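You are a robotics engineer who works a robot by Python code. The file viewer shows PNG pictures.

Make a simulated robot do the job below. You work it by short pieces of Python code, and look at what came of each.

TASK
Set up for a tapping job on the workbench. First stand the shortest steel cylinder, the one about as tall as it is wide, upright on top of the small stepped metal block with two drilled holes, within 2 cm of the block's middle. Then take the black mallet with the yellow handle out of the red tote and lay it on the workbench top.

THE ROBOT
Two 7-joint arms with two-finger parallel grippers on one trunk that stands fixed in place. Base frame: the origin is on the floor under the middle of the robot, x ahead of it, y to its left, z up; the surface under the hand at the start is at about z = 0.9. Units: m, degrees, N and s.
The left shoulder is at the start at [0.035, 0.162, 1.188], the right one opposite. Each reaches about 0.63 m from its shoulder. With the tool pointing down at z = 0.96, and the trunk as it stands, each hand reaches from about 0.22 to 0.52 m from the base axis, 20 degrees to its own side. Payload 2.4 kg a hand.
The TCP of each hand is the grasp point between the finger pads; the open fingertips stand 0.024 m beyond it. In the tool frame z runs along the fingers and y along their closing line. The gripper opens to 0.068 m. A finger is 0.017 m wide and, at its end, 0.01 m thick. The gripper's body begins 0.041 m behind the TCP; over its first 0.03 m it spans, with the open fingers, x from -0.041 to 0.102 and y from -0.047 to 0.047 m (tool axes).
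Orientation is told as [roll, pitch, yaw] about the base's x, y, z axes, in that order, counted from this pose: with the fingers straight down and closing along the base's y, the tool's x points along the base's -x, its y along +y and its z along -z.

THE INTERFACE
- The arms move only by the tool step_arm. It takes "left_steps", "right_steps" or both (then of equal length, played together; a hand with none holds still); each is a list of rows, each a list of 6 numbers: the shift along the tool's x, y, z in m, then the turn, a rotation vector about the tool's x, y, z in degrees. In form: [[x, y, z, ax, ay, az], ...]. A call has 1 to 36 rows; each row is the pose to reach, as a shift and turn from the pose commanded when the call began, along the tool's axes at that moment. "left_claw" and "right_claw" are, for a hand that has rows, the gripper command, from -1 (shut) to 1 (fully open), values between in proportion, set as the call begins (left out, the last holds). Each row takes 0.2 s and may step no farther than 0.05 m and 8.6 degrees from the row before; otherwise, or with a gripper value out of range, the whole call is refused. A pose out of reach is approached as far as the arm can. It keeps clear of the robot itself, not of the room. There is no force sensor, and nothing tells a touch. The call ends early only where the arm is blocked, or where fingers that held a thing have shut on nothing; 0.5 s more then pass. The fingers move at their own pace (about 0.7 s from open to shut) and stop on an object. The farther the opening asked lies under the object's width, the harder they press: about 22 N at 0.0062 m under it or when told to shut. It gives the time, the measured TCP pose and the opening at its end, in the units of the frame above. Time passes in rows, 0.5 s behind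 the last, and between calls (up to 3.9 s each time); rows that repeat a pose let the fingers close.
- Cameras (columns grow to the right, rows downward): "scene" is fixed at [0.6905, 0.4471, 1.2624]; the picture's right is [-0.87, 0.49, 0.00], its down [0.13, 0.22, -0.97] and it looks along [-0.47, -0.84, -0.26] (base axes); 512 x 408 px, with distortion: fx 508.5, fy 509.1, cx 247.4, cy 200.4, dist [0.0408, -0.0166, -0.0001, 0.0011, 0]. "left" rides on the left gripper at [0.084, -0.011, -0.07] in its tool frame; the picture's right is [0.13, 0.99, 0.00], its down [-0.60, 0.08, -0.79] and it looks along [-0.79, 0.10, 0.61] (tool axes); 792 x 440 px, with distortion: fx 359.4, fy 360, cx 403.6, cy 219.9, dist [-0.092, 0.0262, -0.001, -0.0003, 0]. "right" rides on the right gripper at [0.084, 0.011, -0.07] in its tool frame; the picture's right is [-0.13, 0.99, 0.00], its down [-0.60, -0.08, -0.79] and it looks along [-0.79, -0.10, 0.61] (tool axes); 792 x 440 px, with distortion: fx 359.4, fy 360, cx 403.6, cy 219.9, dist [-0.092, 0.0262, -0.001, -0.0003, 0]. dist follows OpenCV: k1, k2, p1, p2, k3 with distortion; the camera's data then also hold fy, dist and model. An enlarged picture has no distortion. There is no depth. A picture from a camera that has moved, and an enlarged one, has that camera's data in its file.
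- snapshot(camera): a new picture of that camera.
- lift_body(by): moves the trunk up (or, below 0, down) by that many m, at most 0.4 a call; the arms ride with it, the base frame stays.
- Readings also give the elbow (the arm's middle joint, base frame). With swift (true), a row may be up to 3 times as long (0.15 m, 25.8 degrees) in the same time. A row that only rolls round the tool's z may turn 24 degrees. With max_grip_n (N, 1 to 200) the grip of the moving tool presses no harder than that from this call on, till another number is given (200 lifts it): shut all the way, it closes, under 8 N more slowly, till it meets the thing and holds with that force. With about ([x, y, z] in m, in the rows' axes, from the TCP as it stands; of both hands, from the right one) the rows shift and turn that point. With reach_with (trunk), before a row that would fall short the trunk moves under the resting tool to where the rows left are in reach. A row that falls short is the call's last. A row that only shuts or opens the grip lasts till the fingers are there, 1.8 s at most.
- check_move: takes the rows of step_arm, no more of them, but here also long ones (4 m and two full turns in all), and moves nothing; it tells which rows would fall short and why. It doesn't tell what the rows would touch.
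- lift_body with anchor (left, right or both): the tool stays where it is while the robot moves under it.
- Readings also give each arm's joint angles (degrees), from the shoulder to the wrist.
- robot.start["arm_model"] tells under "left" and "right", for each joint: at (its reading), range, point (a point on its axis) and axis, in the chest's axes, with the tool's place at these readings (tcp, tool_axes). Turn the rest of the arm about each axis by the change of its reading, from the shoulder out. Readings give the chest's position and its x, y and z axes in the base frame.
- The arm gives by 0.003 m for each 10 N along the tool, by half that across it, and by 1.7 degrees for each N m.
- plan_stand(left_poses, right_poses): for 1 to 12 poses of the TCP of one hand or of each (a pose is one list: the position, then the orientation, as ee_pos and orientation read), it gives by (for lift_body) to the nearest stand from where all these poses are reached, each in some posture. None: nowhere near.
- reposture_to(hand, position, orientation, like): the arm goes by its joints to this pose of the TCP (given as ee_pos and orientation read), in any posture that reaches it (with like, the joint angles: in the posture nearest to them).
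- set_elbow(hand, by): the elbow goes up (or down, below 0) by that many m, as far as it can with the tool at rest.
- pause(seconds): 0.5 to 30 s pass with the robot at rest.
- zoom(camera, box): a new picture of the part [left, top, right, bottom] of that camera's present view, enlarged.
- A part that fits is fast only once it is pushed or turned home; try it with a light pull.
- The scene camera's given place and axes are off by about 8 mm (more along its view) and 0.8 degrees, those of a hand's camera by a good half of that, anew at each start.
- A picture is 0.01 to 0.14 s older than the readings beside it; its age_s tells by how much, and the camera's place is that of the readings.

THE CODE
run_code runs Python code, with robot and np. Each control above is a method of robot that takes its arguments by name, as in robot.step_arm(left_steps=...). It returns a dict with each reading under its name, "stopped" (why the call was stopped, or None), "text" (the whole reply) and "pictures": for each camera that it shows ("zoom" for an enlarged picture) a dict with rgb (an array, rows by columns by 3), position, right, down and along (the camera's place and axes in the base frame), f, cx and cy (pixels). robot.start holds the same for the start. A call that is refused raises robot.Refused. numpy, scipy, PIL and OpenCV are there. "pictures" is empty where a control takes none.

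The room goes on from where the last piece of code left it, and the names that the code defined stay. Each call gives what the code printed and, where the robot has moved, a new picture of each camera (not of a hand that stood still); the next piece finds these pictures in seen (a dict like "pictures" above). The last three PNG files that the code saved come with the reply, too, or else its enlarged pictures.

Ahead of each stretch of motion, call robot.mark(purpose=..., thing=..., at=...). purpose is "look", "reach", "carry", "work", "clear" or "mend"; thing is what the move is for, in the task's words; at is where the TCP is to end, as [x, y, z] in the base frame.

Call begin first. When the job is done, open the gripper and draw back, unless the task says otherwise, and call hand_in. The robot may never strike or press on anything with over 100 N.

Request:
begin()

```text
The code runs in /workdir/runs/start0.
time: 0.0
left_ee_pos: [0.2739, -0.041, 1.1957]
left_orientation: [0.2, 0.1, 0.0]
left_grip_width: 0.068
left_joint angles: [108.5, 5.0, -64.2, 93.4, 108.0, -115.2, 95.9]
left_elbow: [0.2657, 0.1607, 1.2583]
right_ee_pos: [0.2713, -0.2962, 1.2251]
right_orientation: [0.0, 0.1, 0.0]
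right_grip_width: 0.0679
right_joint angles: [161.9, 67.7, -124.1, 100.4, 118.8, -115.6, 31.6]
right_elbow: [0.0919, -0.3749, 1.284]
trunk travel left (down, up): [-0.402, 0.448]
chest position: [0.0198, -0.0026, 1.1896]
chest axes: [[0.9978, 0.0005, -0.0664], [-0.0004, 1.0, 0.0022], [0.0664, -0.0021, 0.9978]]
at 0 s; pictures: scene, right, left
```

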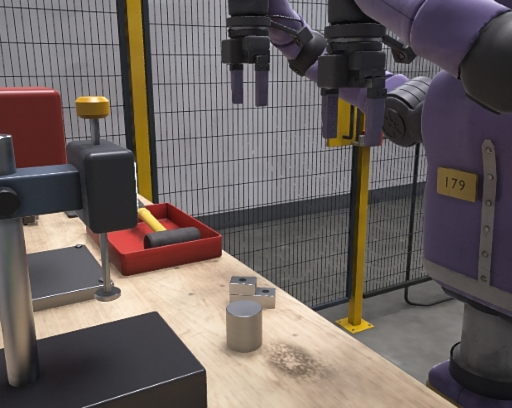

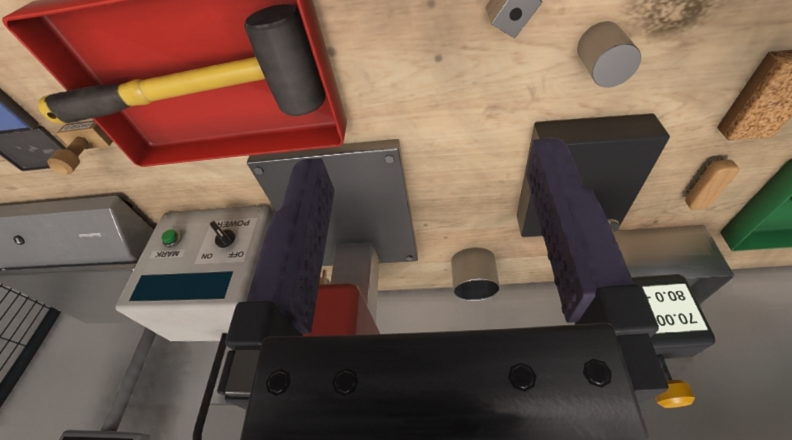

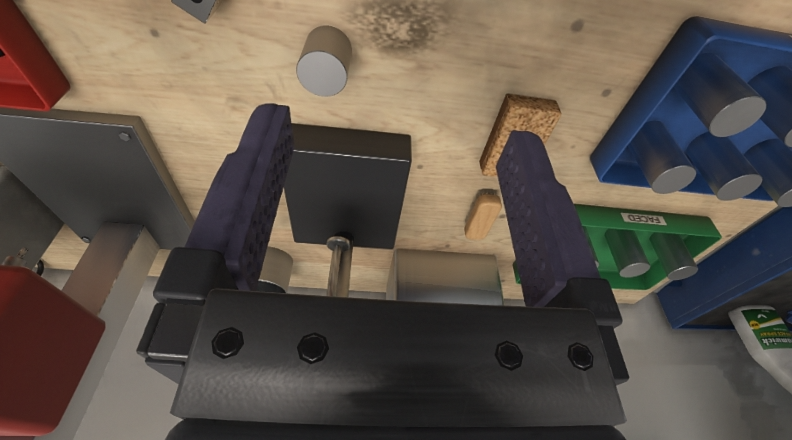

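```python
import json
s=robot.start
print(s.keys())
for k,v in s['pictures'].items():
    print(k,{a:(b if a!='rgb' else b.shape) for a,b in v.items()})
print(s['arm_model'])
z=robot.zoom(camera='scene',box=[200,255,310,365])
z2=robot.zoom(camera='scene',box=[80,170,240,290])
z3=robot.zoom(camera='scene',box=[0,0,512,408])
print({a:(b if a!='rgb' else b.shape) for a,b in z['pictures']['zoom'].items()})
```

```text
dict_keys(['stopped', 'text', 'time', 'left_ee_pos', 'left_orientation', 'left_grip_width', 'left_joint angles', 'left_elbow', 'right_ee_pos', 'right_orientation', 'right_grip_width', 'right_joint angles', 'right_elbow', 'trunk travel left (down, up)', 'chest position', 'chest axes', 'pictures', 'arm_model'])
scene {'position': array([0.6905, 0.4471, 1.2624]), 'right': array([-0.872 ,  0.4895,  0.    ]), 'down': array([ 0.1257,  0.2239, -0.9665]), 'along': array([-0.4731, -0.8427, -0.2568]), 'f': 508.5, 'cx': 247.4, 'cy': 200.4, 'fy': 509.1, 'dist': array([ 0.0408, -0.0166, -0.0001,  0.0011,  0.    ]), 'model': 'radial', 'age_s': 0.096, 'rgb': (408, 512, 3)}
right {'position': array([ 0.1879, -0.2857,  1.2961]), 'right': array([1.277e-01, 9.918e-01, 1.000e-04]), 'down': array([ 0.6052, -0.0779,  0.7922]), 'along': array([ 0.7857, -0.1011, -0.6102]), 'f': 359.4, 'cx': 403.6, 'cy': 219.9, 'fy': 360.0, 'dist': array([-0.092 ,  0.0262, -0.001 , -0.0003,  0.    ]), 'model': 'radial', 'age_s': 0.045, 'rgb': (440, 792, 3)}
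left {'position': array([ 0.1917, -0.0515,  1.2655]), 'right': array([-0.131 ,  0.9914,  0.0023]), 'down': array([0.6043, 0.0781, 0.7929]), 'along': array([ 0.7859,  0.1053, -0.6093]), 'f': 359.4, 'cx': 403.6, 'cy': 219.9, 'fy': 360.0, 'dist': array([-0.092 ,  0.0262, -0.001 , -0.0003,  0.    ]), 'model': 'radial', 'age_s': 0.027, 'rgb': (440, 792, 3)}
{'left': {'at': [108.51, 5.02, -64.18, 93.39, 107.99, -115.15, 95.86], 'range': [[-66.0, 170.0], [-23.0, 147.0], [-147.0, 147.0], [2.0, 144.0], [-164.0, 164.0], [-115.0, 115.0], [-172.0, 172.0]], 'point': [[0.0152, 0.1037, -0.0001], [0.0152, 0.1648, -0.0002], [0.0829, 0.1711, 0.0227], [0.2392, 0.1624, 0.0878], [0.2552, 0.0998, 0.1265], [0.237, -0.0353, 0.1896], [0.2408, -0.0354, 0.1347]], 'axis': [[-0.0001, -1.0, 0.0022], [-0.3212, 0.0021, 0.947], [-0.9434, -0.088, -0.3198], [0.3252, -0.4357, -0.8393], [0.1211, 0.8994, -0.42], [-0.9924, 0.1013, -0.0692], [-0.0693, 0.0027, 0.9976]], 'slides': [False, False, False, False, False, False, False], 'tcp': [0.2485, -0.0357, 0.024], 'tool_axes': [[-0.9976, -0.0008, -0.0693], [-0.0006, 1.0, -0.0027], [0.0693, -0.0027, -0.9976]]}, 'right': {'at': [161.89, 67.69, -124.13, 100.39, 118.8, -115.56, 31.64], 'range': [[-66.0, 170.0], [-23.0, 147.0], [-147.0, 147.0], [2.0, 144.0], [-164.0, 164.0], [-115.0, 115.0], [-172.0, 172.0]], 'point': [[0.0152, -0.0985, 0.0003], [0.0152, -0.1597, 0.0005], [0.0235, -0.226, 0.0265], [0.0632, -0.3725, 0.1019], [0.1218, -0.3611, 0.1479], [0.2322, -0.2895, 0.2202], [0.236, -0.2898, 0.1653]], 'axis': [[-0.0001, -1.0, 0.0022], [0.9517, -0.0008, -0.3071], [0.1164, -0.9244, 0.3633], [-0.6284, 0.2147, 0.7477], [0.7355, 0.4769, 0.4812], [0.5247, -0.8503, 0.0409], [0.0694, -0.0051, -0.9976]], 'slides': [False, False, False, False, False, False, False], 'tcp': [0.2437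, -0.2904, 0.0546], 'tool_axes': [[-0.9976, -0.002, -0.0694], [-0.0016, 1.0, -0.0053], [0.0694, -0.0051, -0.9976]]}}
{'position': array([0.6905, 0.4471, 1.2624]), 'right': array([-0.872 ,  0.4895,  0.    ]), 'down': array([ 0.1257,  0.2239, -0.9665]), 'along': array([-0.4731, -0.8427, -0.2568]), 'f': 1905.8, 'cx': 227.6, 'cy': -204.3, 'age_s': 0.096, 'rgb': (410, 512, 3)}
at 0 s; pictures: 002_zoom.png, 003_zoom.png, 004_zoom.png
```

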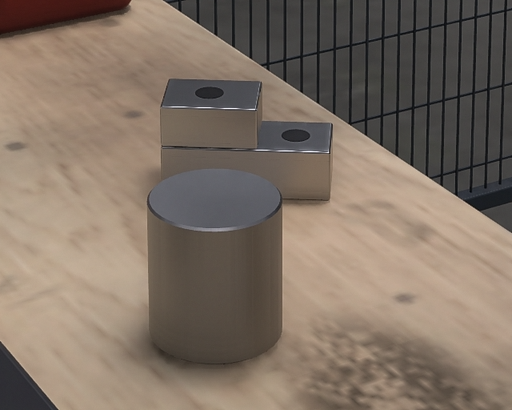

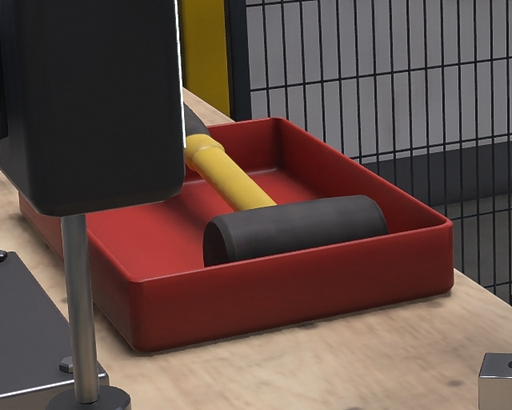

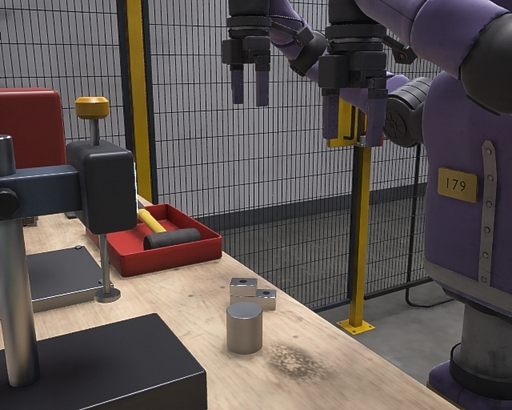

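```python
Z={}
Z['s1']=z['pictures']['zoom'];Z['s2']=z2['pictures']['zoom'];Z['s3']=z3['pictures']['zoom']
def zm(name,cam,box):
    r=robot.zoom(camera=cam,box=box);Z[name]=r['pictures']['zoom']
    print(name,{a:(b if a!='rgb' else b.shape) for a,b in Z[name].items()})
zm('r1','right',[470,0,660,105])
zm('l1','left',[160,0,370,115])
zm('r2','right',[0,0,370,205])
```

```text
r1 {'position': array([ 0.1879, -0.2857,  1.2961]), 'right': array([1.277e-01, 9.918e-01, 1.000e-04]), 'down': array([ 0.6052, -0.0779,  0.7922]), 'along': array([ 0.7857, -0.1011, -0.6102]), 'f': 1337.0, 'cx': -239.5, 'cy': 872.4, 'age_s': 0.045, 'rgb': (441, 792, 3)}
l1 {'position': array([ 0.1917, -0.0515,  1.2655]), 'right': array([-0.131 ,  0.9914,  0.0023]), 'down': array([0.6043, 0.0781, 0.7929]), 'along': array([ 0.7859,  0.1053, -0.6093]), 'f': 1236.5, 'cx': 900.6, 'cy': 803.6, 'age_s': 0.027, 'rgb': (441, 792, 3)}
r2 {'position': array([ 0.1879, -0.2857,  1.2961]), 'right': array([1.277e-01, 9.918e-01, 1.000e-04]), 'down': array([ 0.6052, -0.0779,  0.7922]), 'along': array([ 0.7857, -0.1011, -0.6102]), 'f': 704.1, 'cx': 857.8, 'cy': 467.4, 'age_s': 0.045, 'rgb': (441, 792, 3)}
at 0 s; pictures: 005_zoom.png, 006_zoom.png, 007_zoom.png
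```

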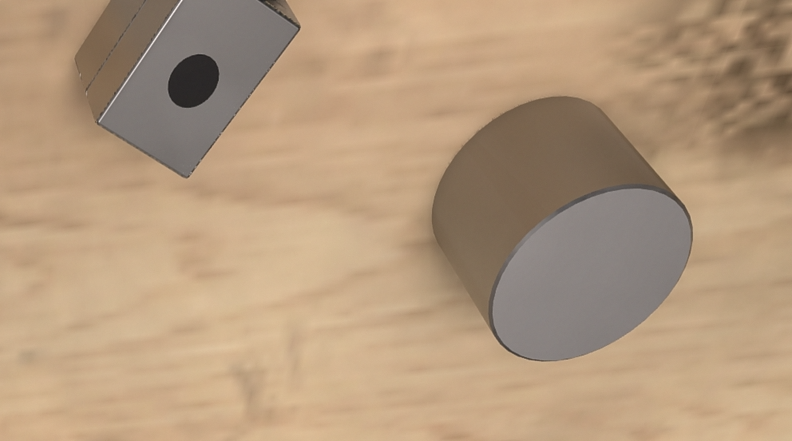

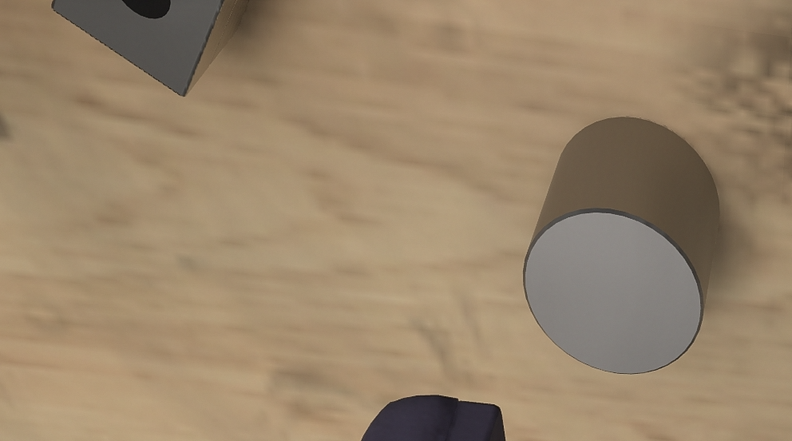

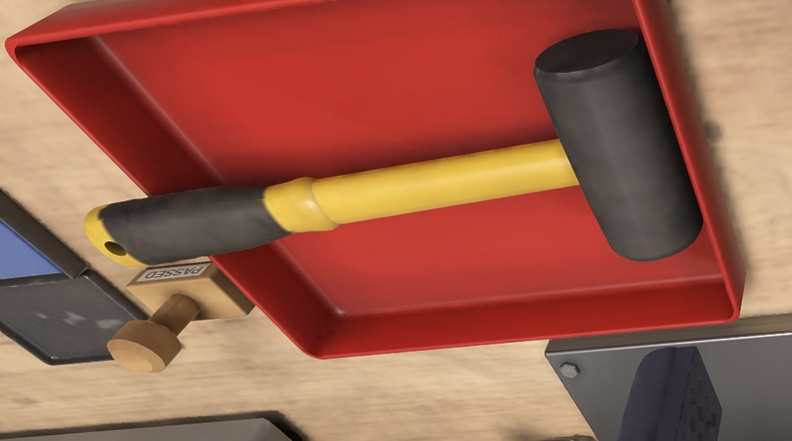

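```python
import cv2
from scipy.spatial.transform import Rotation as Rot
def ray(p,u,v):
    if 'dist' in p and p.get('dist') is not None:
        K=np.array([[p['f'],0,p['cx']],[0,p.get('fy',p['f']),p['cy']],[0,0,1]])
        x,y=cv2.undistortPointsIter(np.array([[[u,v]]],float),K,np.array(p['dist']),None,None,(3,100,1e-9))[0,0]
    else:
        x=(u-p['cx'])/p['f'];y=(v-p['cy'])/p['f']
    d=x*np.array(p['right'])+y*np.array(p['down'])+np.array(p['along'])
    return np.array(p['position']),d/np.linalg.norm(d)
def onz(p,u,v,z):
    o,d=ray(p,u,v);return o+d*(z-o[2])/d[2]
def tri(*obs):
    A=np.zeros((3,3));b=np.zeros(3);rs=[]
    for p,u,v in obs:
        o,d=ray(p,u,v);M=np.eye(3)-np.outer(d,d);A+=M;b+=M@o;rs.append((o,M))
    x=np.linalg.solve(A,b)
    return x.round(4),[round(float(np.linalg.norm(M@(x-o))),4) for o,M in rs]
def proj(p,X):
    X=np.atleast_2d(X)-np.array(p['position'])
    c=np.stack([X@p['right'],X@p['down'],X@p['along']],1)
    K=np.array([[p['f'],0,p['cx']],[0,p.get('fy',p['f']),p['cy']],[0,0,1]])
    return cv2.projectPoints(c,np.zeros(3),np.zeros(3),K,np.array(p.get('dist',np.zeros(5)),float))[0][:,0]
np.set_printoptions(precision=4,suppress=True)
print('cyl top',tri((Z['r1'],591,273),(Z['l1'],613,291)),tri((Z['r1'],591,273),(Z['l1'],613,291),(Z['s1'],215,199)))
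print('blk corner',tri((Z['r1'],188,177),(Z['l1'],184,96)),tri((Z['r1'],188,177),(Z['l1'],184,96),(Z['s1'],161,107)))
print('blk corner2',tri((Z['r1'],98,122),(Z['l1'],52,6)),tri((Z['r1'],98,122),(Z['l1'],52,6),(Z['s1'],168,79)))
print('corner3',tri((Z['r1'],300,27),(Z['s1'],258,109)))
print('hole',tri((Z['r1'],193.5,81),(Z['s1'],209.5,93)))
zm('l2','left',[560,0,792,290])
zm('r3','right',[400,200,560,320])
zm('l3','left',[340,0,620,260])
```

```text
cyl top (array([ 0.3793, -0.102 ,  0.9697]), [0.0079, 0.0079]) (array([ 0.3896, -0.0982,  0.9518]), [0.0102, 0.01, 0.0039])
blk corner (array([ 0.3488, -0.2016,  0.9582]), [0.0074, 0.0074]) (array([ 0.3573, -0.2024,  0.94  ]), [0.0094, 0.01, 0.0044])
blk corner2 (array([ 0.3327, -0.2243,  0.9587]), [0.0075, 0.0075]) (array([ 0.3408, -0.2265,  0.94  ]), [0.0094, 0.0104, 0.0045])
corner3 (array([ 0.3311, -0.1729,  0.9406]), [0.0025, 0.0025])
hole (array([ 0.3403, -0.1968,  0.9405]), [0.0024, 0.0024])
l2 {'position': array([ 0.1917, -0.0515,  1.2655]), 'right': array([-0.131 ,  0.9914,  0.0023]), 'down': array([0.6043, 0.0781, 0.7929]), 'along': array([ 0.7859,  0.1053, -0.6093]), 'f': 503.7, 'cx': 171.8, 'cy': 333.3, 'age_s': 0.027, 'rgb': (441, 792, 3)}
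r3 {'position': array([ 0.1879, -0.2857,  1.2961]), 'right': array([0.1277, 0.9918, 0.0001]), 'down': array([ 0.6052, -0.0779,  0.7922]), 'along': array([ 0.7857, -0.1011, -0.6102]), 'f': 1290.4, 'cx': 114.5, 'cy': 72.3, 'age_s': 0.045, 'rgb': (441, 792, 3)}
l3 {'position': array([ 0.1917, -0.0515,  1.2655]), 'right': array([-0.131 ,  0.9914,  0.0023]), 'down': array([0.6043, 0.0781, 0.7929]), 'along': array([ 0.7859,  0.1053, -0.6093]), 'f': 577.8, 'cx': 264.2, 'cy': 373.8, 'age_s': 0.027, 'rgb': (441, 792, 3)}
at 0 s; pictures: 008_zoom.png, 009_zoom.png, 010_zoom.png
```

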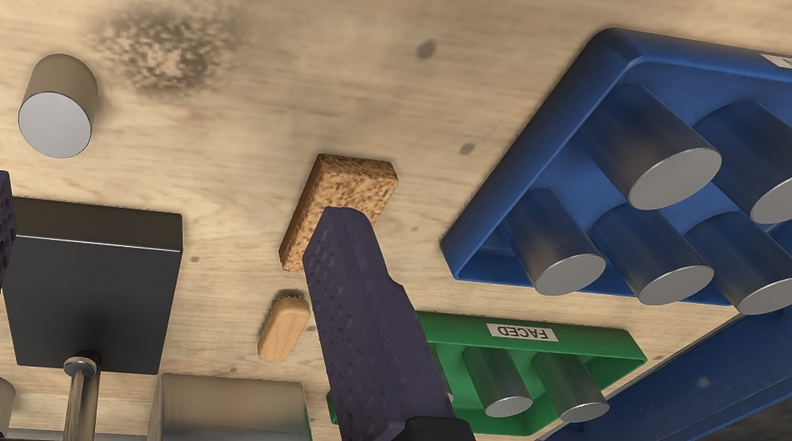

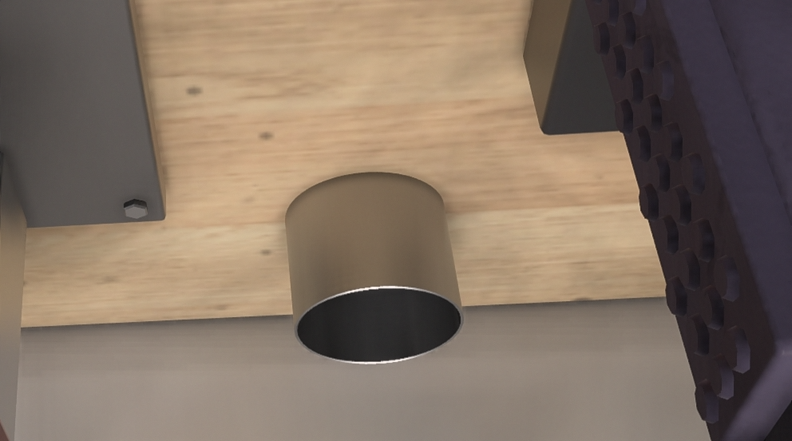

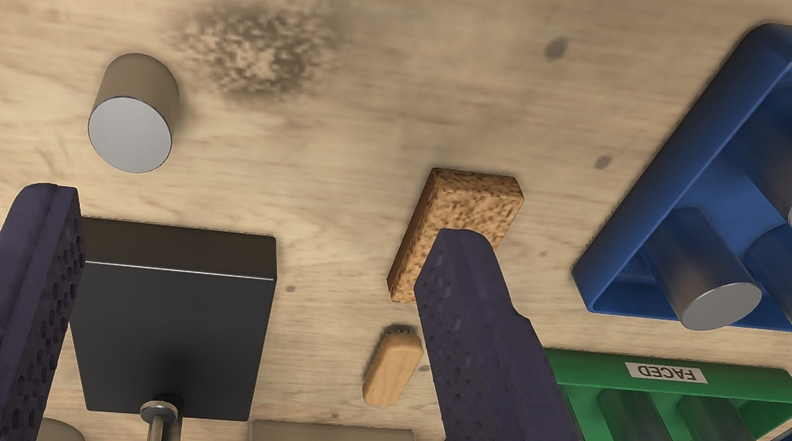

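```python
zm('lfa','left',[210,90,350,168])
zm('lfb','left',[460,115,600,193])
zm('lbody','left',[130,230,660,440])
```

```text
lfa {'position': array([ 0.1917, -0.0515,  1.2655]), 'right': array([-0.131 ,  0.9914,  0.0023]), 'down': array([0.6043, 0.0781, 0.7929]), 'along': array([ 0.7859,  0.1053, -0.6093]), 'f': 1925.7, 'cx': 1077.5, 'cy': 719.2, 'age_s': 0.027, 'rgb': (441, 792, 3)}
lfb {'position': array([ 0.1917, -0.0515,  1.2655]), 'right': array([-0.131 ,  0.9914,  0.0023]), 'down': array([0.6043, 0.0781, 0.7929]), 'along': array([ 0.7859,  0.1053, -0.6093]), 'f': 1940.9, 'cx': -305.6, 'cy': 585.0, 'age_s': 0.027, 'rgb': (441, 792, 3)}
lbody {'position': array([ 0.1917, -0.0515,  1.2655]), 'right': array([-0.131 ,  0.9914,  0.0023]), 'down': array([0.6043, 0.0781, 0.7929]), 'along': array([ 0.7859,  0.1053, -0.6093]), 'f': 499.8, 'cx': 409.1, 'cy': 98.2, 'age_s': 0.027, 'rgb': (441, 792, 3)}
at 0 s; pictures: 011_zoom.png, 012_zoom.png, 013_zoom.png
```

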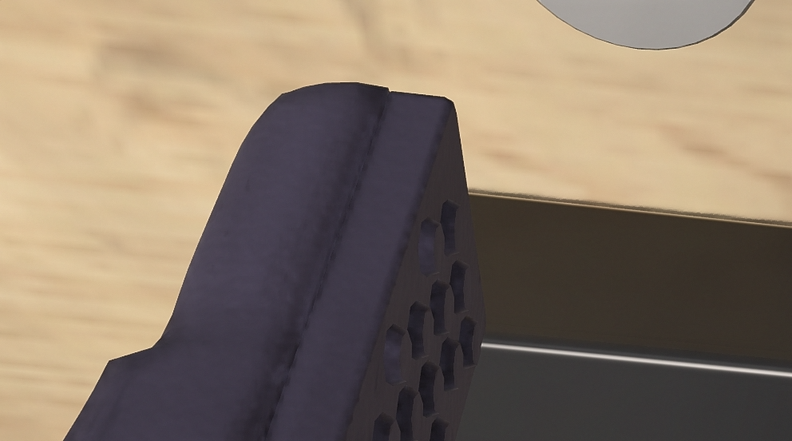

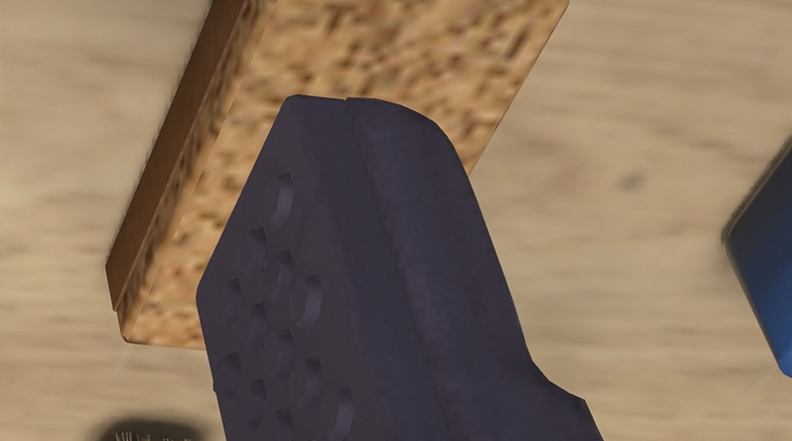

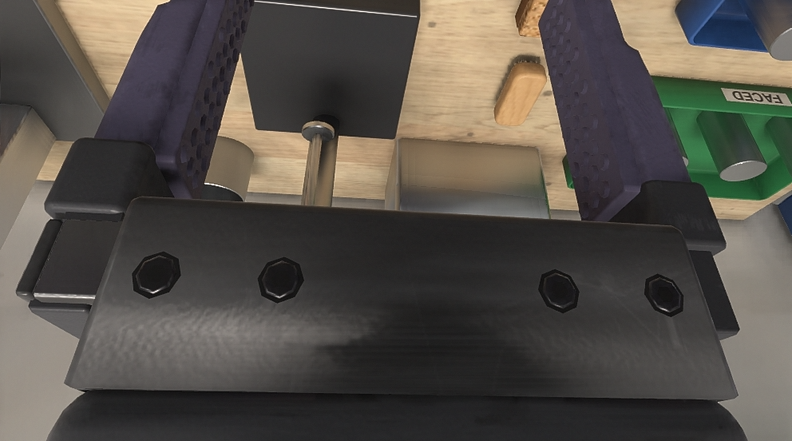

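```python
zm('rfa','right',[250,140,390,218])
zm('rfb','right',[485,125,625,203])
zm('rbody','right',[180,250,710,440])
```

```text
rfa {'position': array([ 0.1879, -0.2857,  1.2961]), 'right': array([0.1277, 0.9918, 0.0001]), 'down': array([ 0.6052, -0.0779,  0.7922]), 'along': array([ 0.7857, -0.1011, -0.6102]), 'f': 1988.1, 'cx': 866.9, 'cy': 450.2, 'age_s': 0.045, 'rgb': (441, 792, 3)}
rfb {'position': array([ 0.1879, -0.2857,  1.2961]), 'right': array([0.1277, 0.9918, 0.0001]), 'down': array([ 0.6052, -0.0779,  0.7922]), 'along': array([ 0.7857, -0.1011, -0.6102]), 'f': 1917.6, 'cx': -436.6, 'cy': 527.7, 'age_s': 0.045, 'rgb': (441, 792, 3)}
rbody {'position': array([ 0.1879, -0.2857,  1.2961]), 'right': array([0.1277, 0.9918, 0.0001]), 'down': array([ 0.6052, -0.0779,  0.7922]), 'along': array([ 0.7857, -0.1011, -0.6102]), 'f': 499.2, 'cx': 330.5, 'cy': 98.6, 'age_s': 0.045, 'rgb': (441, 792, 3)}
at 0 s; pictures: 014_zoom.png, 015_zoom.png, 016_zoom.png
```

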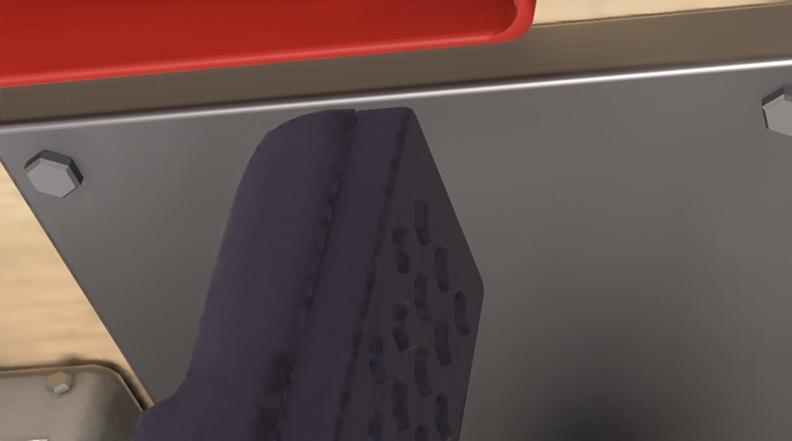

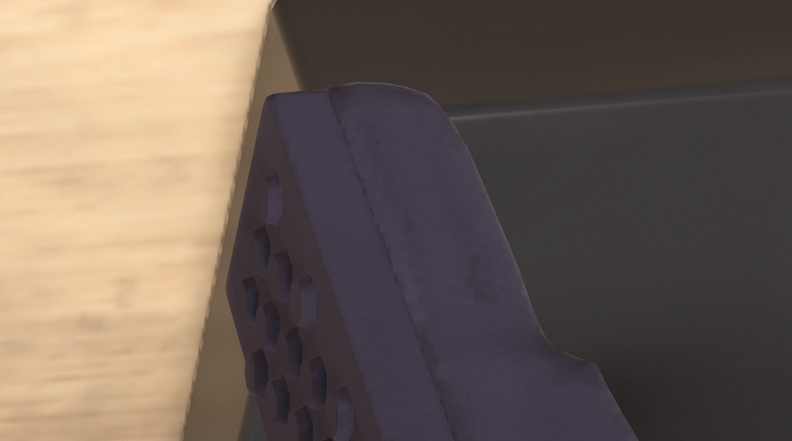

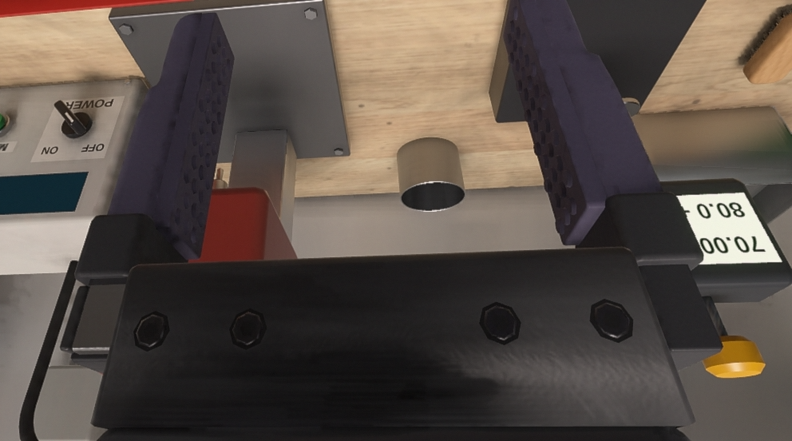

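```python
zm('l4','left',[0,0,440,260])
zm('r4','right',[320,0,792,270])
zm('s4','scene',[0,220,300,408])
```

```text
l4 {'position': array([ 0.1917, -0.0515,  1.2655]), 'right': array([-0.131 ,  0.9914,  0.0023]), 'down': array([0.6043, 0.0781, 0.7929]), 'along': array([ 0.7859,  0.1053, -0.6093]), 'f': 562.8, 'cx': 692.7, 'cy': 371.6, 'age_s': 0.027, 'rgb': (441, 792, 3)}
r4 {'position': array([ 0.1879, -0.2857,  1.2961]), 'right': array([0.1277, 0.9918, 0.0001]), 'down': array([ 0.6052, -0.0779,  0.7922]), 'along': array([ 0.7857, -0.1011, -0.6102]), 'f': 541.0, 'cx': 143.2, 'cy': 358.1, 'age_s': 0.045, 'rgb': (441, 792, 3)}
s4 {'position': array([0.6905, 0.4471, 1.2624]), 'right': array([-0.872 ,  0.4895,  0.    ]), 'down': array([ 0.1257,  0.2239, -0.9665]), 'along': array([-0.4731, -0.8427, -0.2568]), 'f': 873.0, 'cx': 421.7, 'cy': 46.7, 'age_s': 0.096, 'rgb': (410, 512, 3)}
at 0 s; pictures: 017_zoom.png, 018_zoom.png, 019_zoom.png
```

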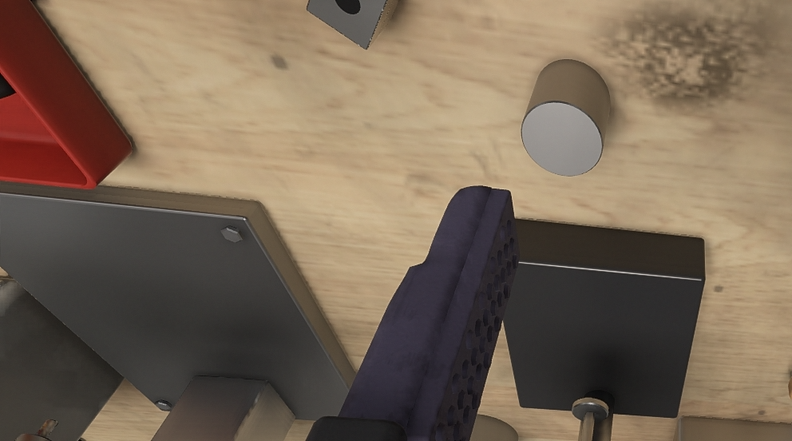

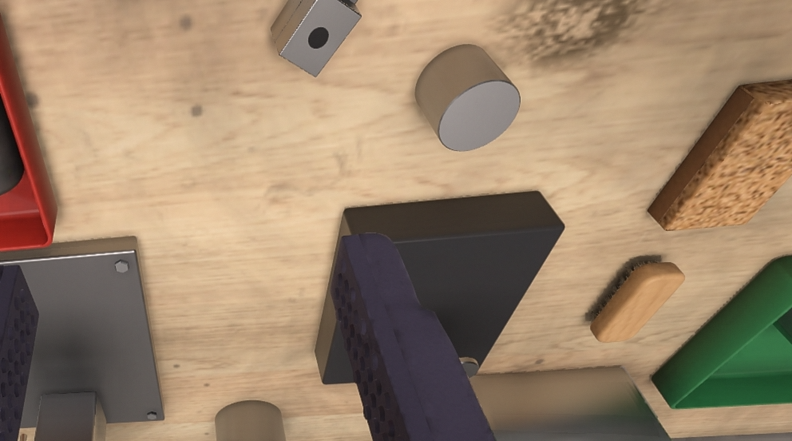

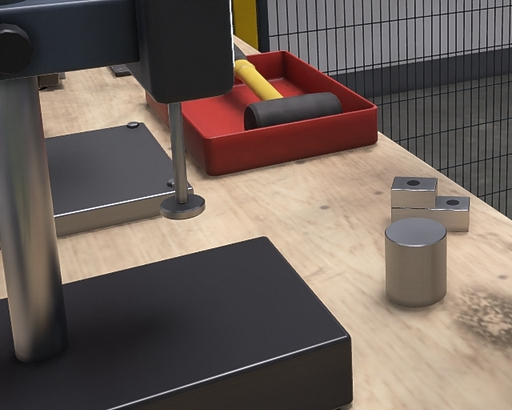

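```python
zm('s5','scene',[205,50,295,122])
zm('s6','scene',[308,88,398,160])
zm('s7','scene',[0,70,200,310])
```

```text
s5 {'position': array([0.6905, 0.4471, 1.2624]), 'right': array([-0.872 ,  0.4895,  0.    ]), 'down': array([ 0.1257,  0.2239, -0.9665]), 'along': array([-0.4731, -0.8427, -0.2568]), 'f': 2896.2, 'cx': 241.1, 'cy': 853.5, 'age_s': 0.096, 'rgb': (410, 512, 3)}
s6 {'position': array([0.6905, 0.4471, 1.2624]), 'right': array([-0.872 ,  0.4895,  0.    ]), 'down': array([ 0.1257,  0.2239, -0.9665]), 'along': array([-0.4731, -0.8427, -0.2568]), 'f': 2903.6, 'cx': -344.6, 'cy': 639.0, 'age_s': 0.096, 'rgb': (410, 512, 3)}
s7 {'position': array([0.6905, 0.4471, 1.2624]), 'right': array([-0.872 ,  0.4895,  0.    ]), 'down': array([ 0.1257,  0.2239, -0.9665]), 'along': array([-0.4731, -0.8427, -0.2568]), 'f': 871.0, 'cx': 452.4, 'cy': 222.3, 'age_s': 0.096, 'rgb': (410, 512, 3)}
at 0 s; pictures: 020_zoom.png, 021_zoom.png, 022_zoom.png
```

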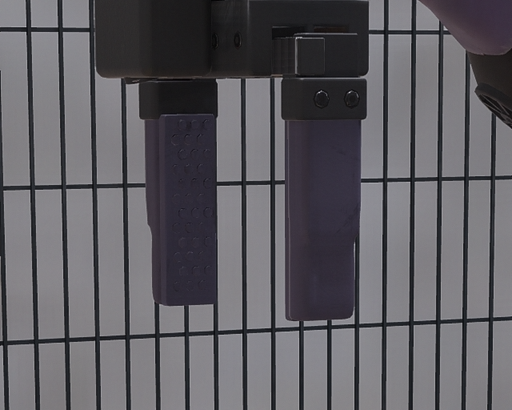

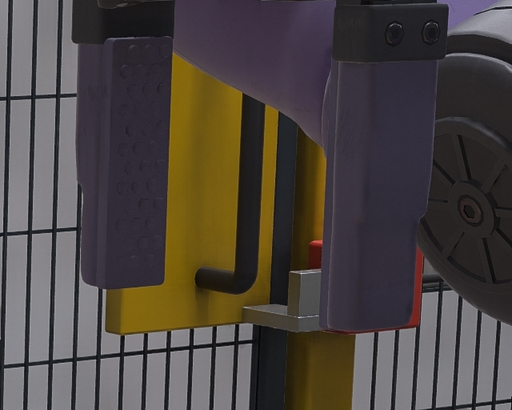

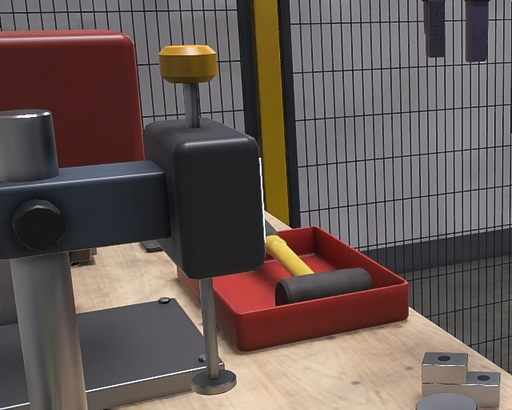

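```python
from scipy.optimize import least_squares
R0=np.diag([-1.,1,-1])
def toolR(rpy): return Rot.from_euler('xyz',rpy,degrees=True).as_matrix()@R0
def pose(r,h): return np.array(r[h+'_ee_pos']),toolR(r[h+'_orientation'])
def camR(p): return np.stack([p['right'],p['down'],p['along']],1)
for k,p in Z.items():
    p['cam']={'s':'scene','l':'left','r':'right'}[k[0]]
# nominal mounts
MT={}
for h in('left','right'):
    t,R=pose(s,h);p=s['pictures'][h]
    MT[h]=(R.T@(p['position']-t),R.T@camR(p));print(h,MT[h])
def toolpose(p):
    m,Rm=MT[p['cam']];R=camR(p)@np.linalg.inv(Rm)
    return p['position']-R@m,R
CAL={c:np.zeros(6) for c in('scene','left','right')}
def cor(p,cal=None):
    c=(cal or CAL)[p['cam']];R=camR(p);q=dict(p)
    q['position']=p['position']+R@c[:3];R2=R@Rot.from_rotvec(c[3:]).as_matrix()
    q['right'],q['down'],q['along']=R2.T;return q
def pj(q,X):
    c=camR(q).T@(X-q['position']);return np.array([q['f']*c[0]/c[2]+q['cx'],q['f']*c[1]/c[2]+q['cy']])
G={ # name: (init, prior sd, obs[(pic,sign,u,v)])
'tipn':([0.0085,0.034,0.024],[.0006,.0004,.0005],[('lfa',-1,453,98),('lfb',1,289,95),('rfa',-1,412,107),('rfb',1,268,94)]),
'tipf':([-0.0085,0.034,0.024],[.0006,.0004,.0005],[('lfa',-1,485,325),('lfb',1,196,294),('rfa',-1,484,285),('rfb',1,226,284)]),
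'seam':([0.0085,0.038,0.024],[.002,.01,.002],[('lfa',-1,389,90),('lfb',1,346,98),('rfa',-1,355,110),('rfb',1,329,89)]),
'kn':([0.0085,0.046,0.0],[.02]*3,[('lfa',-1,108,361),('lfb',1,585,400),('rfa',-1,141,413),('rfb',1,596,363)]),
'so':([0.02,0.035,-0.05],[.03]*3,[('lbody',-1,156,274),('lbody',1,664,294),('rbody',-1,151,331),('rbody',1,612,320)]),
'si':([0.02,0.02,-0.05],[.03]*3,[('lbody',-1,281,279),('lbody',1,559,290),('rbody',-1,247,329),('rbody',1,500,323)]),
'bc':([0.02,0.04,-0.065],[.03]*3,[('lbody',-1,66,384),('lbody',1,737,399),('rbody',-1,92,425),('rbody',1,694,423)]),
}
SG=[('s5','right','tipf',-1,167,305),('s5','right','tipn',-1,214,303),('s6','left','tipf',-1,106,289),('s6','left','tipn',-1,164,284),('s5','right','tipf',1,286,318),('s6','left','tipf',1,320,328)]
W={
'cyl':[('r1',591,273),('l1',613,291),('s1',215,199)],
'b1':[('r1',188,177),('l1',184,96),('s1',161,107)],
'b2':[('r1',98,122),('l1',52,6),('s1',168,79)],
'b3':[('r1',300,27),('s1',258,109)],
'hole':[('r1',193.5,81),('s1',209.5,93)],
'knot':[('l4',279,62),('r4',196,111),('s4',324,208)],
'knot2':[('r4',185,22),('s1',133,114)],
'bolt':[('l4',231,235),('r4',122,267),('s4',173,182)],
'bolt2':[('rfa',52,178),('s4',133,123)],
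'gb1':[('l4',703,279),('r4',564,226),('s4',351,336)],
'gb1b':[('l4',704,239),('r4',540,191),('s4',353,403)],
'plunger':[('l4',589,405),('s4',182,208)],
'cork':[('l3',392,302),('r4',667,230)],
'knot3':[('l3',290,289),('r4',589,270)],
'tote':[('l4',92,188),('r4',50,246),('s4',209,139)],
}
W.pop('knot3');W.pop('tote')
def BA():
    gk=list(G);wk=list(W)
    x0=np.concatenate([CAL['scene'],CAL['left'],CAL['right']]+[G[k][0] for k in gk]+[tri(*[(cor(Z[n]),u,v) for n,u,v in W[k]])[0] for k in wk])
    def un(x):
        cal={'scene':x[:6],'left':x[6:12],'right':x[12:18]}
        g={k:x[18+3*i:21+3*i] for i,k in enumerate(gk)};o=18+3*len(gk)
        w={k:x[o+3*i:o+3+3*i] for i,k in enumerate(wk)};return cal,g,w
    def res(x,show=False):
        cal,g,w=un(x);r=[];Q={n:cor(p,cal) for n,p in Z.items()}
        r+=list(cal['scene']/np.array([.008,.008,.012,.014,.014,.014]))
        for h in('left','right'): r+=list(cal[h]/np.array([.005,.005,.007,.009,.009,.009]))
        for k in gk:
            r+=list((g[k]-G[k][0])/np.array(G[k][1]))
            for n,sg,u,v in G[k][2]:
                t,R=toolpose(Z[n]);e=pj(Q[n],t+R@(g[k]*[1,sg,1]))-[u,v];r+=list(e/(1.5 if 'body' in n else (6 if k=='tipf' else 3)))
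                if show:print(k,n,e.round(1))
        for n,h,k,sg,u,v in SG:
            t,R=pose(s,h);e=pj(Q[n],t+R@(g[k]*[1,sg,1]))-[u,v];r+=list(e/4)
            if show:print(k,n,e.round(1))
        for k in wk:
            for n,u,v in W[k]:
                e=pj(Q[n],w[k])-[u,v];r+=list(e/np.hypot(1.2,Z[n]['f']*.0015))
                if show:print(k,n,e.round(1))
        return np.array(r)
    o=least_squares(res,x0,loss='soft_l1',x_scale=.01);cal,g,w=un(o.x);CAL.update(cal)
    res(o.x,True);print(cal,g);
    sd=np.sqrt(np.diag(np.linalg.inv(o.jac.T@o.jac)));_,_,sw=un(sd)
    for k in w:print(k,w[k],sw[k])
    return w
WP=BA()
```

```text
left (array([ 0.0823, -0.0103, -0.0697]), array([[ 0.131 , -0.6029, -0.787 ],
       [ 0.9914,  0.0809,  0.1032],
       [ 0.0014, -0.7937,  0.6083]]))
right (array([ 0.0835,  0.0105, -0.0709]), array([[-0.1277, -0.6038, -0.7868],
       [ 0.9918, -0.0779, -0.1011],
       [-0.0003, -0.7933,  0.6088]]))
tipn lfa [0.  0.4]
tipn lfb [-0.5 -0.6]
tipn rfa [-0.7 -0.4]
tipn rfb [-0.9  0.2]
tipf lfa [ 1.3 -2.7]
tipf lfb [-1.1 -0.6]
tipf rfa [0.7 2.1]
tipf rfb [0.1 4.3]
seam lfa [-0.6 -0.4]
seam lfb [0.4 1.2]
seam rfa [0.3 0.5]
seam rfb [-1.1 -1.3]
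kn lfa [ 0.6 -0.7]
kn lfb [-0.3  0.6]
kn rfa [-0.1  0.1]
kn rfb [0.7 0.1]
so lbody [-0.1 -0.4]
so lbody [0.1 0.9]
so rbody [ 0.2 -0.3]
so rbody [-0.2 -0. ]
si lbody [-0.2 -0.1]
si lbody [0.4 0.5]
si rbody [ 0.7 -0.3]
si rbody [ 0.  -0.1]
bc lbody [-0.   0.5]
bc lbody [-0.1 -1.4]
bc rbody [-0.   0.3]
bc rbody [0.  0.2]
tipf s5 [0.2 0.2]
tipn s5 [ 1.1 -0.7]
tipf s6 [2.1 0.2]
tipn s6 [ 1.4 -1. ]
tipf s5 [-1.6  1.5]
tipf s6 [-1.  -0.9]
cyl r1 [-0.5 -0.2]
cyl l1 [0.2 0.4]
cyl s1 [ 1.4 -0.2]
b1 r1 [0.4 0.3]
b1 l1 [-0.3 -0.3]
b1 s1 [-0.6  0.5]
b2 r1 [-0.3 -1. ]
b2 l1 [-0.1  1. ]
b2 s1 [1.  0.2]
b3 r1 [ 0.3 -0.5]
b3 s1 [-3.  -0.4]
hole r1 [ 0.2 -0.3]
hole s1 [-1.2 -0.3]
knot l4 [ 0.  -0.2]
knot r4 [0.1 0.1]
knot s4 [-0.3 -0.2]
knot2 r4 [ 0. -0.]
knot2 s1 [-0.2 -0.1]
bolt l4 [ 0.6 -0.2]
bolt r4 [-0.7  0.4]
bolt s4 [ 0.4 -0.4]
bolt2 rfa [-0.1  0.3]
bolt2 s4 [0.3 0.3]
gb1 l4 [-0.2 -0.9]
gb1 r4 [0.6 0.3]
gb1 s4 [-0.9 -0.1]
gb1b l4 [ 0.3 -0.3]
gb1b r4 [ 0.1 -0.1]
gb1b s4 [-0.6 -0.3]
plunger l4 [-0.8  1.7]
plunger s4 [1.2 1.7]
cork l3 [ 0.  -0.6]
cork r4 [0.1 0.6]
{'scene': array([-0.0015,  0.0004,  0.0076,  0.0048,  0.0003,  0.0055]), 'left': array([ 0.0005,  0.0018,  0.0077, -0.0052, -0.0005,  0.0004]), 'right': array([-0.0075, -0.0048,  0.0027,  0.0086, -0.0003, -0.0097])} {'tipn': array([0.0081, 0.0345, 0.0239]), 'tipf': array([-0.0081,  0.0345,  0.0241]), 'seam': array([0.0084, 0.0378, 0.0237]), 'kn': array([0.0086, 0.0456, 0.0009]), 'so': array([ 0.0199,  0.0281, -0.0496]), 'si': array([ 0.0204,  0.0153, -0.0498]), 'bc': array([ 0.0197,  0.033 , -0.0598])}
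cyl [ 0.3889 -0.1024  0.9506] [0.002  0.0006 0.0017]
b1 [ 0.3575 -0.2065  0.9387] [0.002  0.0005 0.0016]
b2 [ 0.3409 -0.2306  0.9389] [0.002  0.0005 0.0015]
b3 [ 0.325  -0.185   0.9393] [0.0021 0.0007 0.0018]
hole [ 0.334  -0.2083  0.9395] [0.0021 0.0007 0.0018]
knot [ 0.3918 -0.2819  0.8985] [0.0024 0.001  0.0021]
knot2 [ 0.3309 -0.2863  0.8991] [0.0023 0.001  0.0021]
bolt [ 0.5152 -0.3562  0.9245] [0.0026 0.0014 0.0026]
bolt2 [ 0.5136 -0.5453  0.9253] [0.0028 0.0021 0.0028]
gb1 [ 0.4917 -0.003   0.9478] [0.0025 0.0011 0.0022]
gb1b [ 0.4924 -0.0011  0.901 ] [0.0027 0.0012 0.0024]
plunger [ 0.5701 -0.0824  1.0196] [0.0028 0.0015 0.0028]
cork [0.5236 0.0993 0.9281] [0.0039 0.0028 0.0038]
at 0 s; pictures: none, as the robot has not moved
```

```python
C={n:cor(p) for n,p in Z.items()}
for k in s['pictures']:
    p=dict(s['pictures'][k]);p['cam']=k;C[k]=cor(p)
print('cyl rim',[onz(C['l1'],u,v,.9503) for u,v in[(524,276),(703,308),(600,208),(630,374)]])
print('cyl dia scene',np.linalg.norm(onz(C['s1'],147,200,.9503)-onz(C['s1'],283,199,.9503)), 'bottom front',onz(C['s1'],216,362,.899))
print('top step',[onz(C['s1'],u,v,.939) for u,v in[(161,107),(168,79),(263,81),(258,109)]])
print('low step',[onz(C['s1'],u,v,.9215) for u,v in[(162,146),(332,152),(333,123),(296,135)]], onz(C['s1'],330,199,.899))
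print('tote',tri((C['r2'],735,318),(C['s2'],135,281)),tri((C['r2'],8,44),(C['s2'],280,118)))
print('collar',tri((C['r2'],318,203),(C['s2'],205,153)))
print('head ends',tri((C['r2'],586,52),(C['s2'],372,224)),tri((C['r2'],657,232),(C['s2'],218,247)))
print('knob',tri((C['rbody'],733,357),(C['s7'],188,64)))
print('gauge base',[onz(C['r4'],u,v,.899) for u,v in[(345,209),(540,191)]])
print('plate',[onz(C['r4'],u,v,.899) for u,v in[(136,237)]],onz(C['r2'],548,340,.899))
print('edge',[onz(C['s3'],u,v,.899) for u,v in[(225,251),(300,300),(400,370),(450,404)]])
print('cork',[onz(C['l3'],u,v,.899) for u,v in[(433,168),(517,177)]],'blue',onz(C['l3'],573,270,.899),onz(C['l3'],760,25,.899))
zm('r5','right',[215,0,365,125])
zm('r6','right',[25,60,205,180])
zm('s8','scene',[125,195,215,262])
```

```text
cyl rim [array([ 0.3877, -0.1258,  0.9503]), array([ 0.3909, -0.0784,  0.9503]), array([ 0.3664, -0.1046,  0.9503]), array([ 0.4141, -0.099 ,  0.9503])]
cyl dia scene 0.048356115391067225 bottom front [ 0.4002 -0.0832  0.899 ]
top step [array([ 0.3573, -0.2062,  0.939 ]), array([ 0.3413, -0.2305,  0.939 ]), array([ 0.3074, -0.2083,  0.939 ]), array([ 0.3239, -0.1845,  0.939 ])]
low step [array([ 0.3571, -0.2063,  0.9215]), array([ 0.2994, -0.1663,  0.9215]), array([ 0.2837, -0.1901,  0.9215]), array([ 0.3036, -0.1877,  0.9215])] [ 0.2984 -0.169   0.899 ]
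tote (array([ 0.4658, -0.4082,  0.9427]), [0.0, 0.0]) (array([ 0.2713, -0.6973,  0.9432]), [0.0001, 0.0001])
collar (array([ 0.3586, -0.6079,  0.9501]), [0.0009, 0.0009])
head ends (array([ 0.3086, -0.4384,  0.9395]), [0.0016, 0.0016]) (array([ 0.4052, -0.4391,  0.9404]), [0.0032, 0.0032])
knob (array([ 0.5708, -0.0798,  1.2219]), [0.0006, 0.0006])
gauge base [array([ 0.4937, -0.158 ,  0.899 ]), array([0.494 , 0.0004, 0.899 ])]
plate [array([ 0.503 , -0.3417,  0.899 ])] [ 0.5052 -0.565   0.899 ]
edge [array([ 0.247 , -0.4411,  0.899 ]), array([ 0.246 , -0.1781,  0.899 ]), array([0.2527, 0.0447, 0.899 ]), array([0.2536, 0.1201, 0.899 ])]
cork [array([0.4185, 0.1002, 0.899 ]), array([0.4177, 0.1627, 0.899 ])] blue [0.4962 0.2521 0.899 ] [0.3043 0.2548 0.899 ]
r5 {'position': array([ 0.1879, -0.2857,  1.2961]), 'right': array([0.1277, 0.9918, 0.0001]), 'down': array([ 0.6052, -0.0779,  0.7922]), 'along': array([ 0.7857, -0.1011, -0.6102]), 'f': 1167.3, 'cx': 781.7, 'cy': 750.4, 'age_s': 0.045, 'rgb': (441, 792, 3)}
r6 {'position': array([ 0.1879, -0.2857,  1.2961]), 'right': array([0.1277, 0.9918, 0.0001]), 'down': array([ 0.6052, -0.0779,  0.7922]), 'along': array([ 0.7857, -0.1011, -0.6102]), 'f': 1202.9, 'cx': 1424.4, 'cy': 577.4, 'age_s': 0.045, 'rgb': (441, 792, 3)}
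s8 {'position': array([0.6905, 0.4471, 1.2624]), 'right': array([-0.872 ,  0.4895,  0.    ]), 'down': array([ 0.1257,  0.2239, -0.9665]), 'along': array([-0.4731, -0.8427, -0.2568]), 'f': 2896.2, 'cx': 696.2, 'cy': 44.9, 'age_s': 0.096, 'rgb': (410, 512, 3)}
at 0 s; pictures: 023_zoom.png, 024_zoom.png, 025_zoom.png
```

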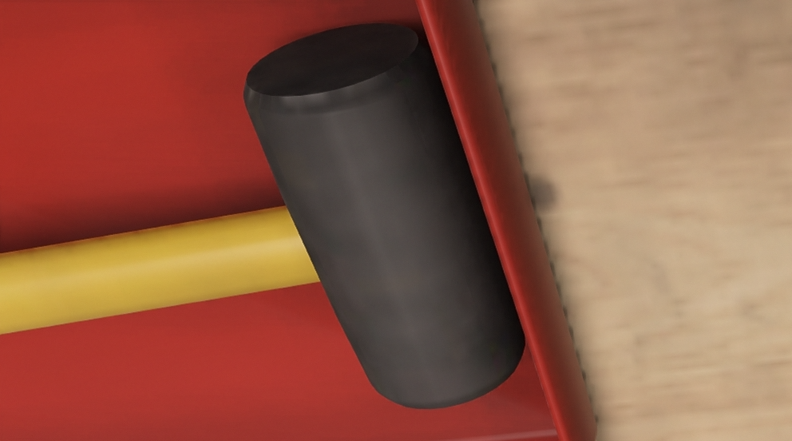

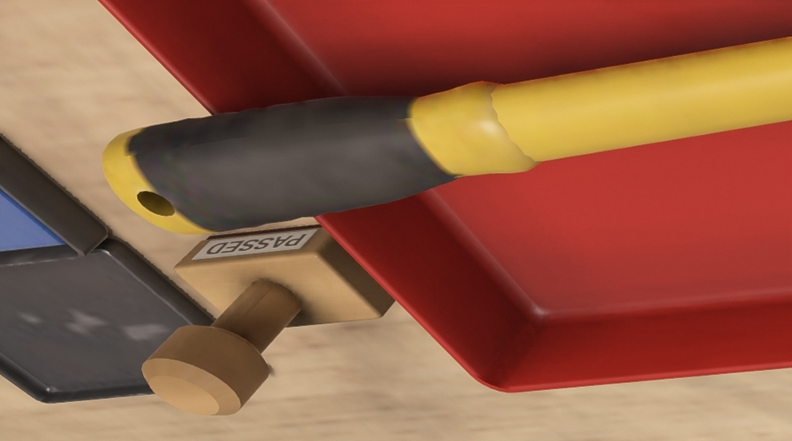

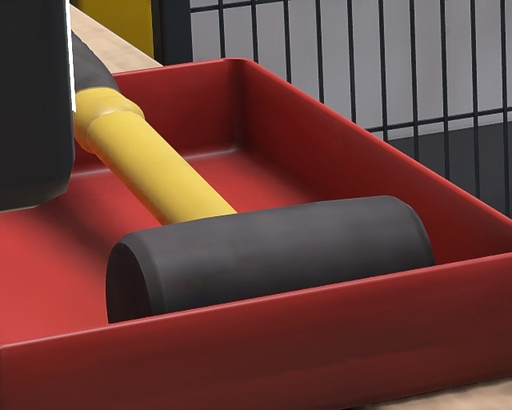

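```python
from scipy.spatial.transform import Slerp
from scipy.interpolate import PchipInterpolator
CMD={'p':np.array(s['right_ee_pos']),'R':toolR(s['right_orientation'])}
def rows_of(poses):
    return [list(map(float,np.r_[CMD['R'].T@(p-CMD['p']),Rot.from_matrix(CMD['R'].T@R).as_rotvec(degrees=True)])) for p,R in poses]
def path(wps,n):
    # smooth path through waypoints (pos, rpy), eased at both ends
    rpy0=Rot.from_matrix(CMD['R']@R0).as_euler('xyz',degrees=True)
    P=np.array([np.r_[CMD['p'],rpy0]]+[np.r_[p,o] for p,o in wps],float)
    d=np.maximum(np.linalg.norm(np.diff(P[:,:3],axis=0),axis=1),np.linalg.norm(np.diff(P[:,3:],axis=0),axis=1)*.005)
    u=np.r_[0,np.cumsum(d)];f=PchipInterpolator(u/u[-1],P)
    t=np.arange(1,n+1)/n;t=.35*t+.65*(1-np.cos(np.pi*t))/2
    return [(q[:3],toolR(q[3:])) for q in f(t)]
def chk(poses): print(robot.check_move(right_steps=rows_of(poses))['text'])
def go(poses,**kw):
    r=robot.step_arm(right_steps=rows_of(poses),**kw)
    CMD['p'],CMD['R']=np.array(poses[-1][0]),poses[-1][1]
    print(r['stopped'],'cmd',CMD['p'],'| got',r['right_ee_pos'],r['right_orientation'],r['right_grip_width'],r['right_joint angles'],r['right_elbow'],r['time'])
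    return r
P=lambda p,o:(np.array(p,float),toolR(o))
Y=-34
p1=path([([0.35,-0.175,1.065],[0,0,-24]),([0.389,-0.102,1.0],[0,0,Y])],12)
chk(p1)
chk(p1+[P([.389,-.102,.934],[0,0,Y]),P([.389,-.102,1.0],[0,0,Y]),P([.33,-.205,1.0],[0,0,Y]),P([.33,-.205,.974],[0,0,Y]),P([.33,-.205,1.05],[0,0,Y]),P([.357,-.495,1.02],[0,0,-90]),P([.357,-.495,.945],[0,0,-90]),P([.357,-.495,1.05],[0,0,-90]),P([.42,-.09,1.05],[0,0,-90]),P([.42,-.09,.93],[0,0,-90])])
```

```text
every row is in reach
right hand would fall short: row 19 (row 19: the arm is stretched; short by 0.013 m and 0.0 degrees; another posture of the arm reaches the last pose; with reach_with the robot looks for a place from which the rows are in reach)
at 0 s; pictures: scene
```

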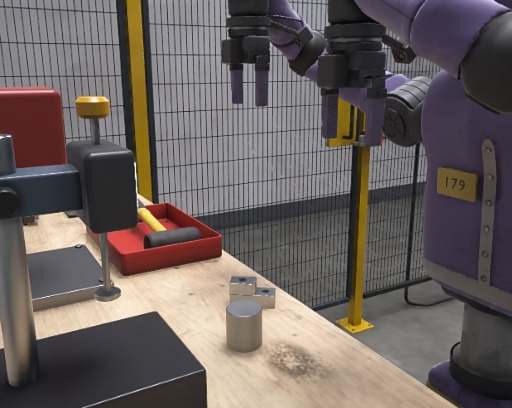

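```python
def tilt(yaw,a): # lean about base x: a>0 puts the wrist toward +y
    return Rot.from_matrix(Rot.from_euler('x',-a,degrees=True).as_matrix()@Rot.from_euler('z',yaw,degrees=True).as_matrix()).as_euler('xyz',degrees=True)
print(tilt(-90,12),toolR(tilt(-90,12)))
p1=path([([0.355,-0.165,1.06],[0,0,-26]),([0.389,-0.1024,0.995],[0,0,Y])],12)
chk(p1+[P([.389,-.102,.934],[0,0,Y]),P([.33,-.205,1.05],[0,0,Y]),P([.357,-.48,1.02],tilt(-90,12)),P([.357,-.49,.945],tilt(-90,12)),P([.357,-.48,1.05],tilt(-90,12)),P([.42,-.09,1.05],tilt(-90,4)),P([.42,-.09,.93],tilt(-90,4))])
robot.mark(purpose='reach',thing='shortest steel cylinder',at=[0.389,-0.102,0.934])
r=go(p1,right_claw=1)
```

```text
[  0. -12. -90.] [[-0.      1.      0.    ]
 [ 0.9781  0.     -0.2079]
 [-0.2079  0.     -0.9781]]
every row is in reach
None cmd [ 0.389  -0.1024  0.995 ] | got [0.3872, -0.1025, 0.995] [0.1, 0.0, -33.9] 0.0679 [113.0, 28.7, -123.9, 94.0, 106.5, -65.5, 90.6] [0.2491, -0.2584, 1.2491] 3.5
at 4 s; pictures: scene, right
```

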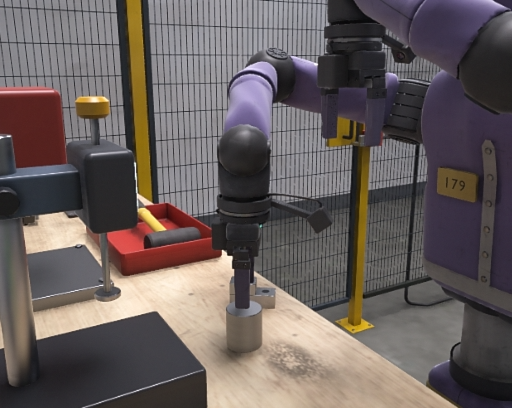

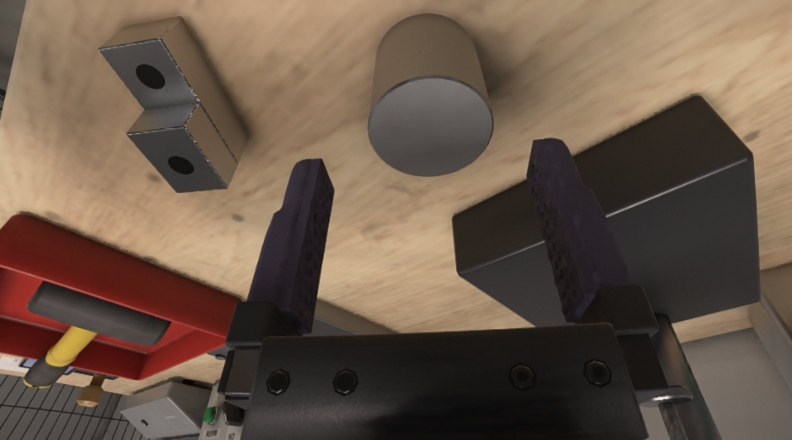

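```python
def zm(name,cam,box):
    r=robot.zoom(camera=cam,box=box);Z[name]=r['pictures']['zoom'];Z[name]['cam']=cam;C[name]=cor(Z[name]);return r
rr=zm('r7','right',[85,5,265,205])
zm('r8','right',[350,5,510,185])
zm('s9','scene',[195,255,305,360])
print(rr['text'])
print(toolpose(Z['r7']))
print(pj(C['r8'],WP['cyl']),[pj(C['r7'],WP[k]) for k in('b1','b2','b3','hole')])
```

```text
2.04 times; it has an f, cx and cy of its own
(array([ 0.387 , -0.102 ,  0.9957]), array([[-0.8279,  0.5609, -0.0006],
       [ 0.5609,  0.8279,  0.001 ],
       [ 0.0011,  0.0004, -1.0001]]))
[386.795  314.4029] [array([522.0651, 406.1105]), array([410.6038, 414.9971]), array([420.8594, 277.4245]), array([418.2712, 358.1971])]
at 4 s; pictures: 032_zoom.png, 033_zoom.png, 034_zoom.png
```

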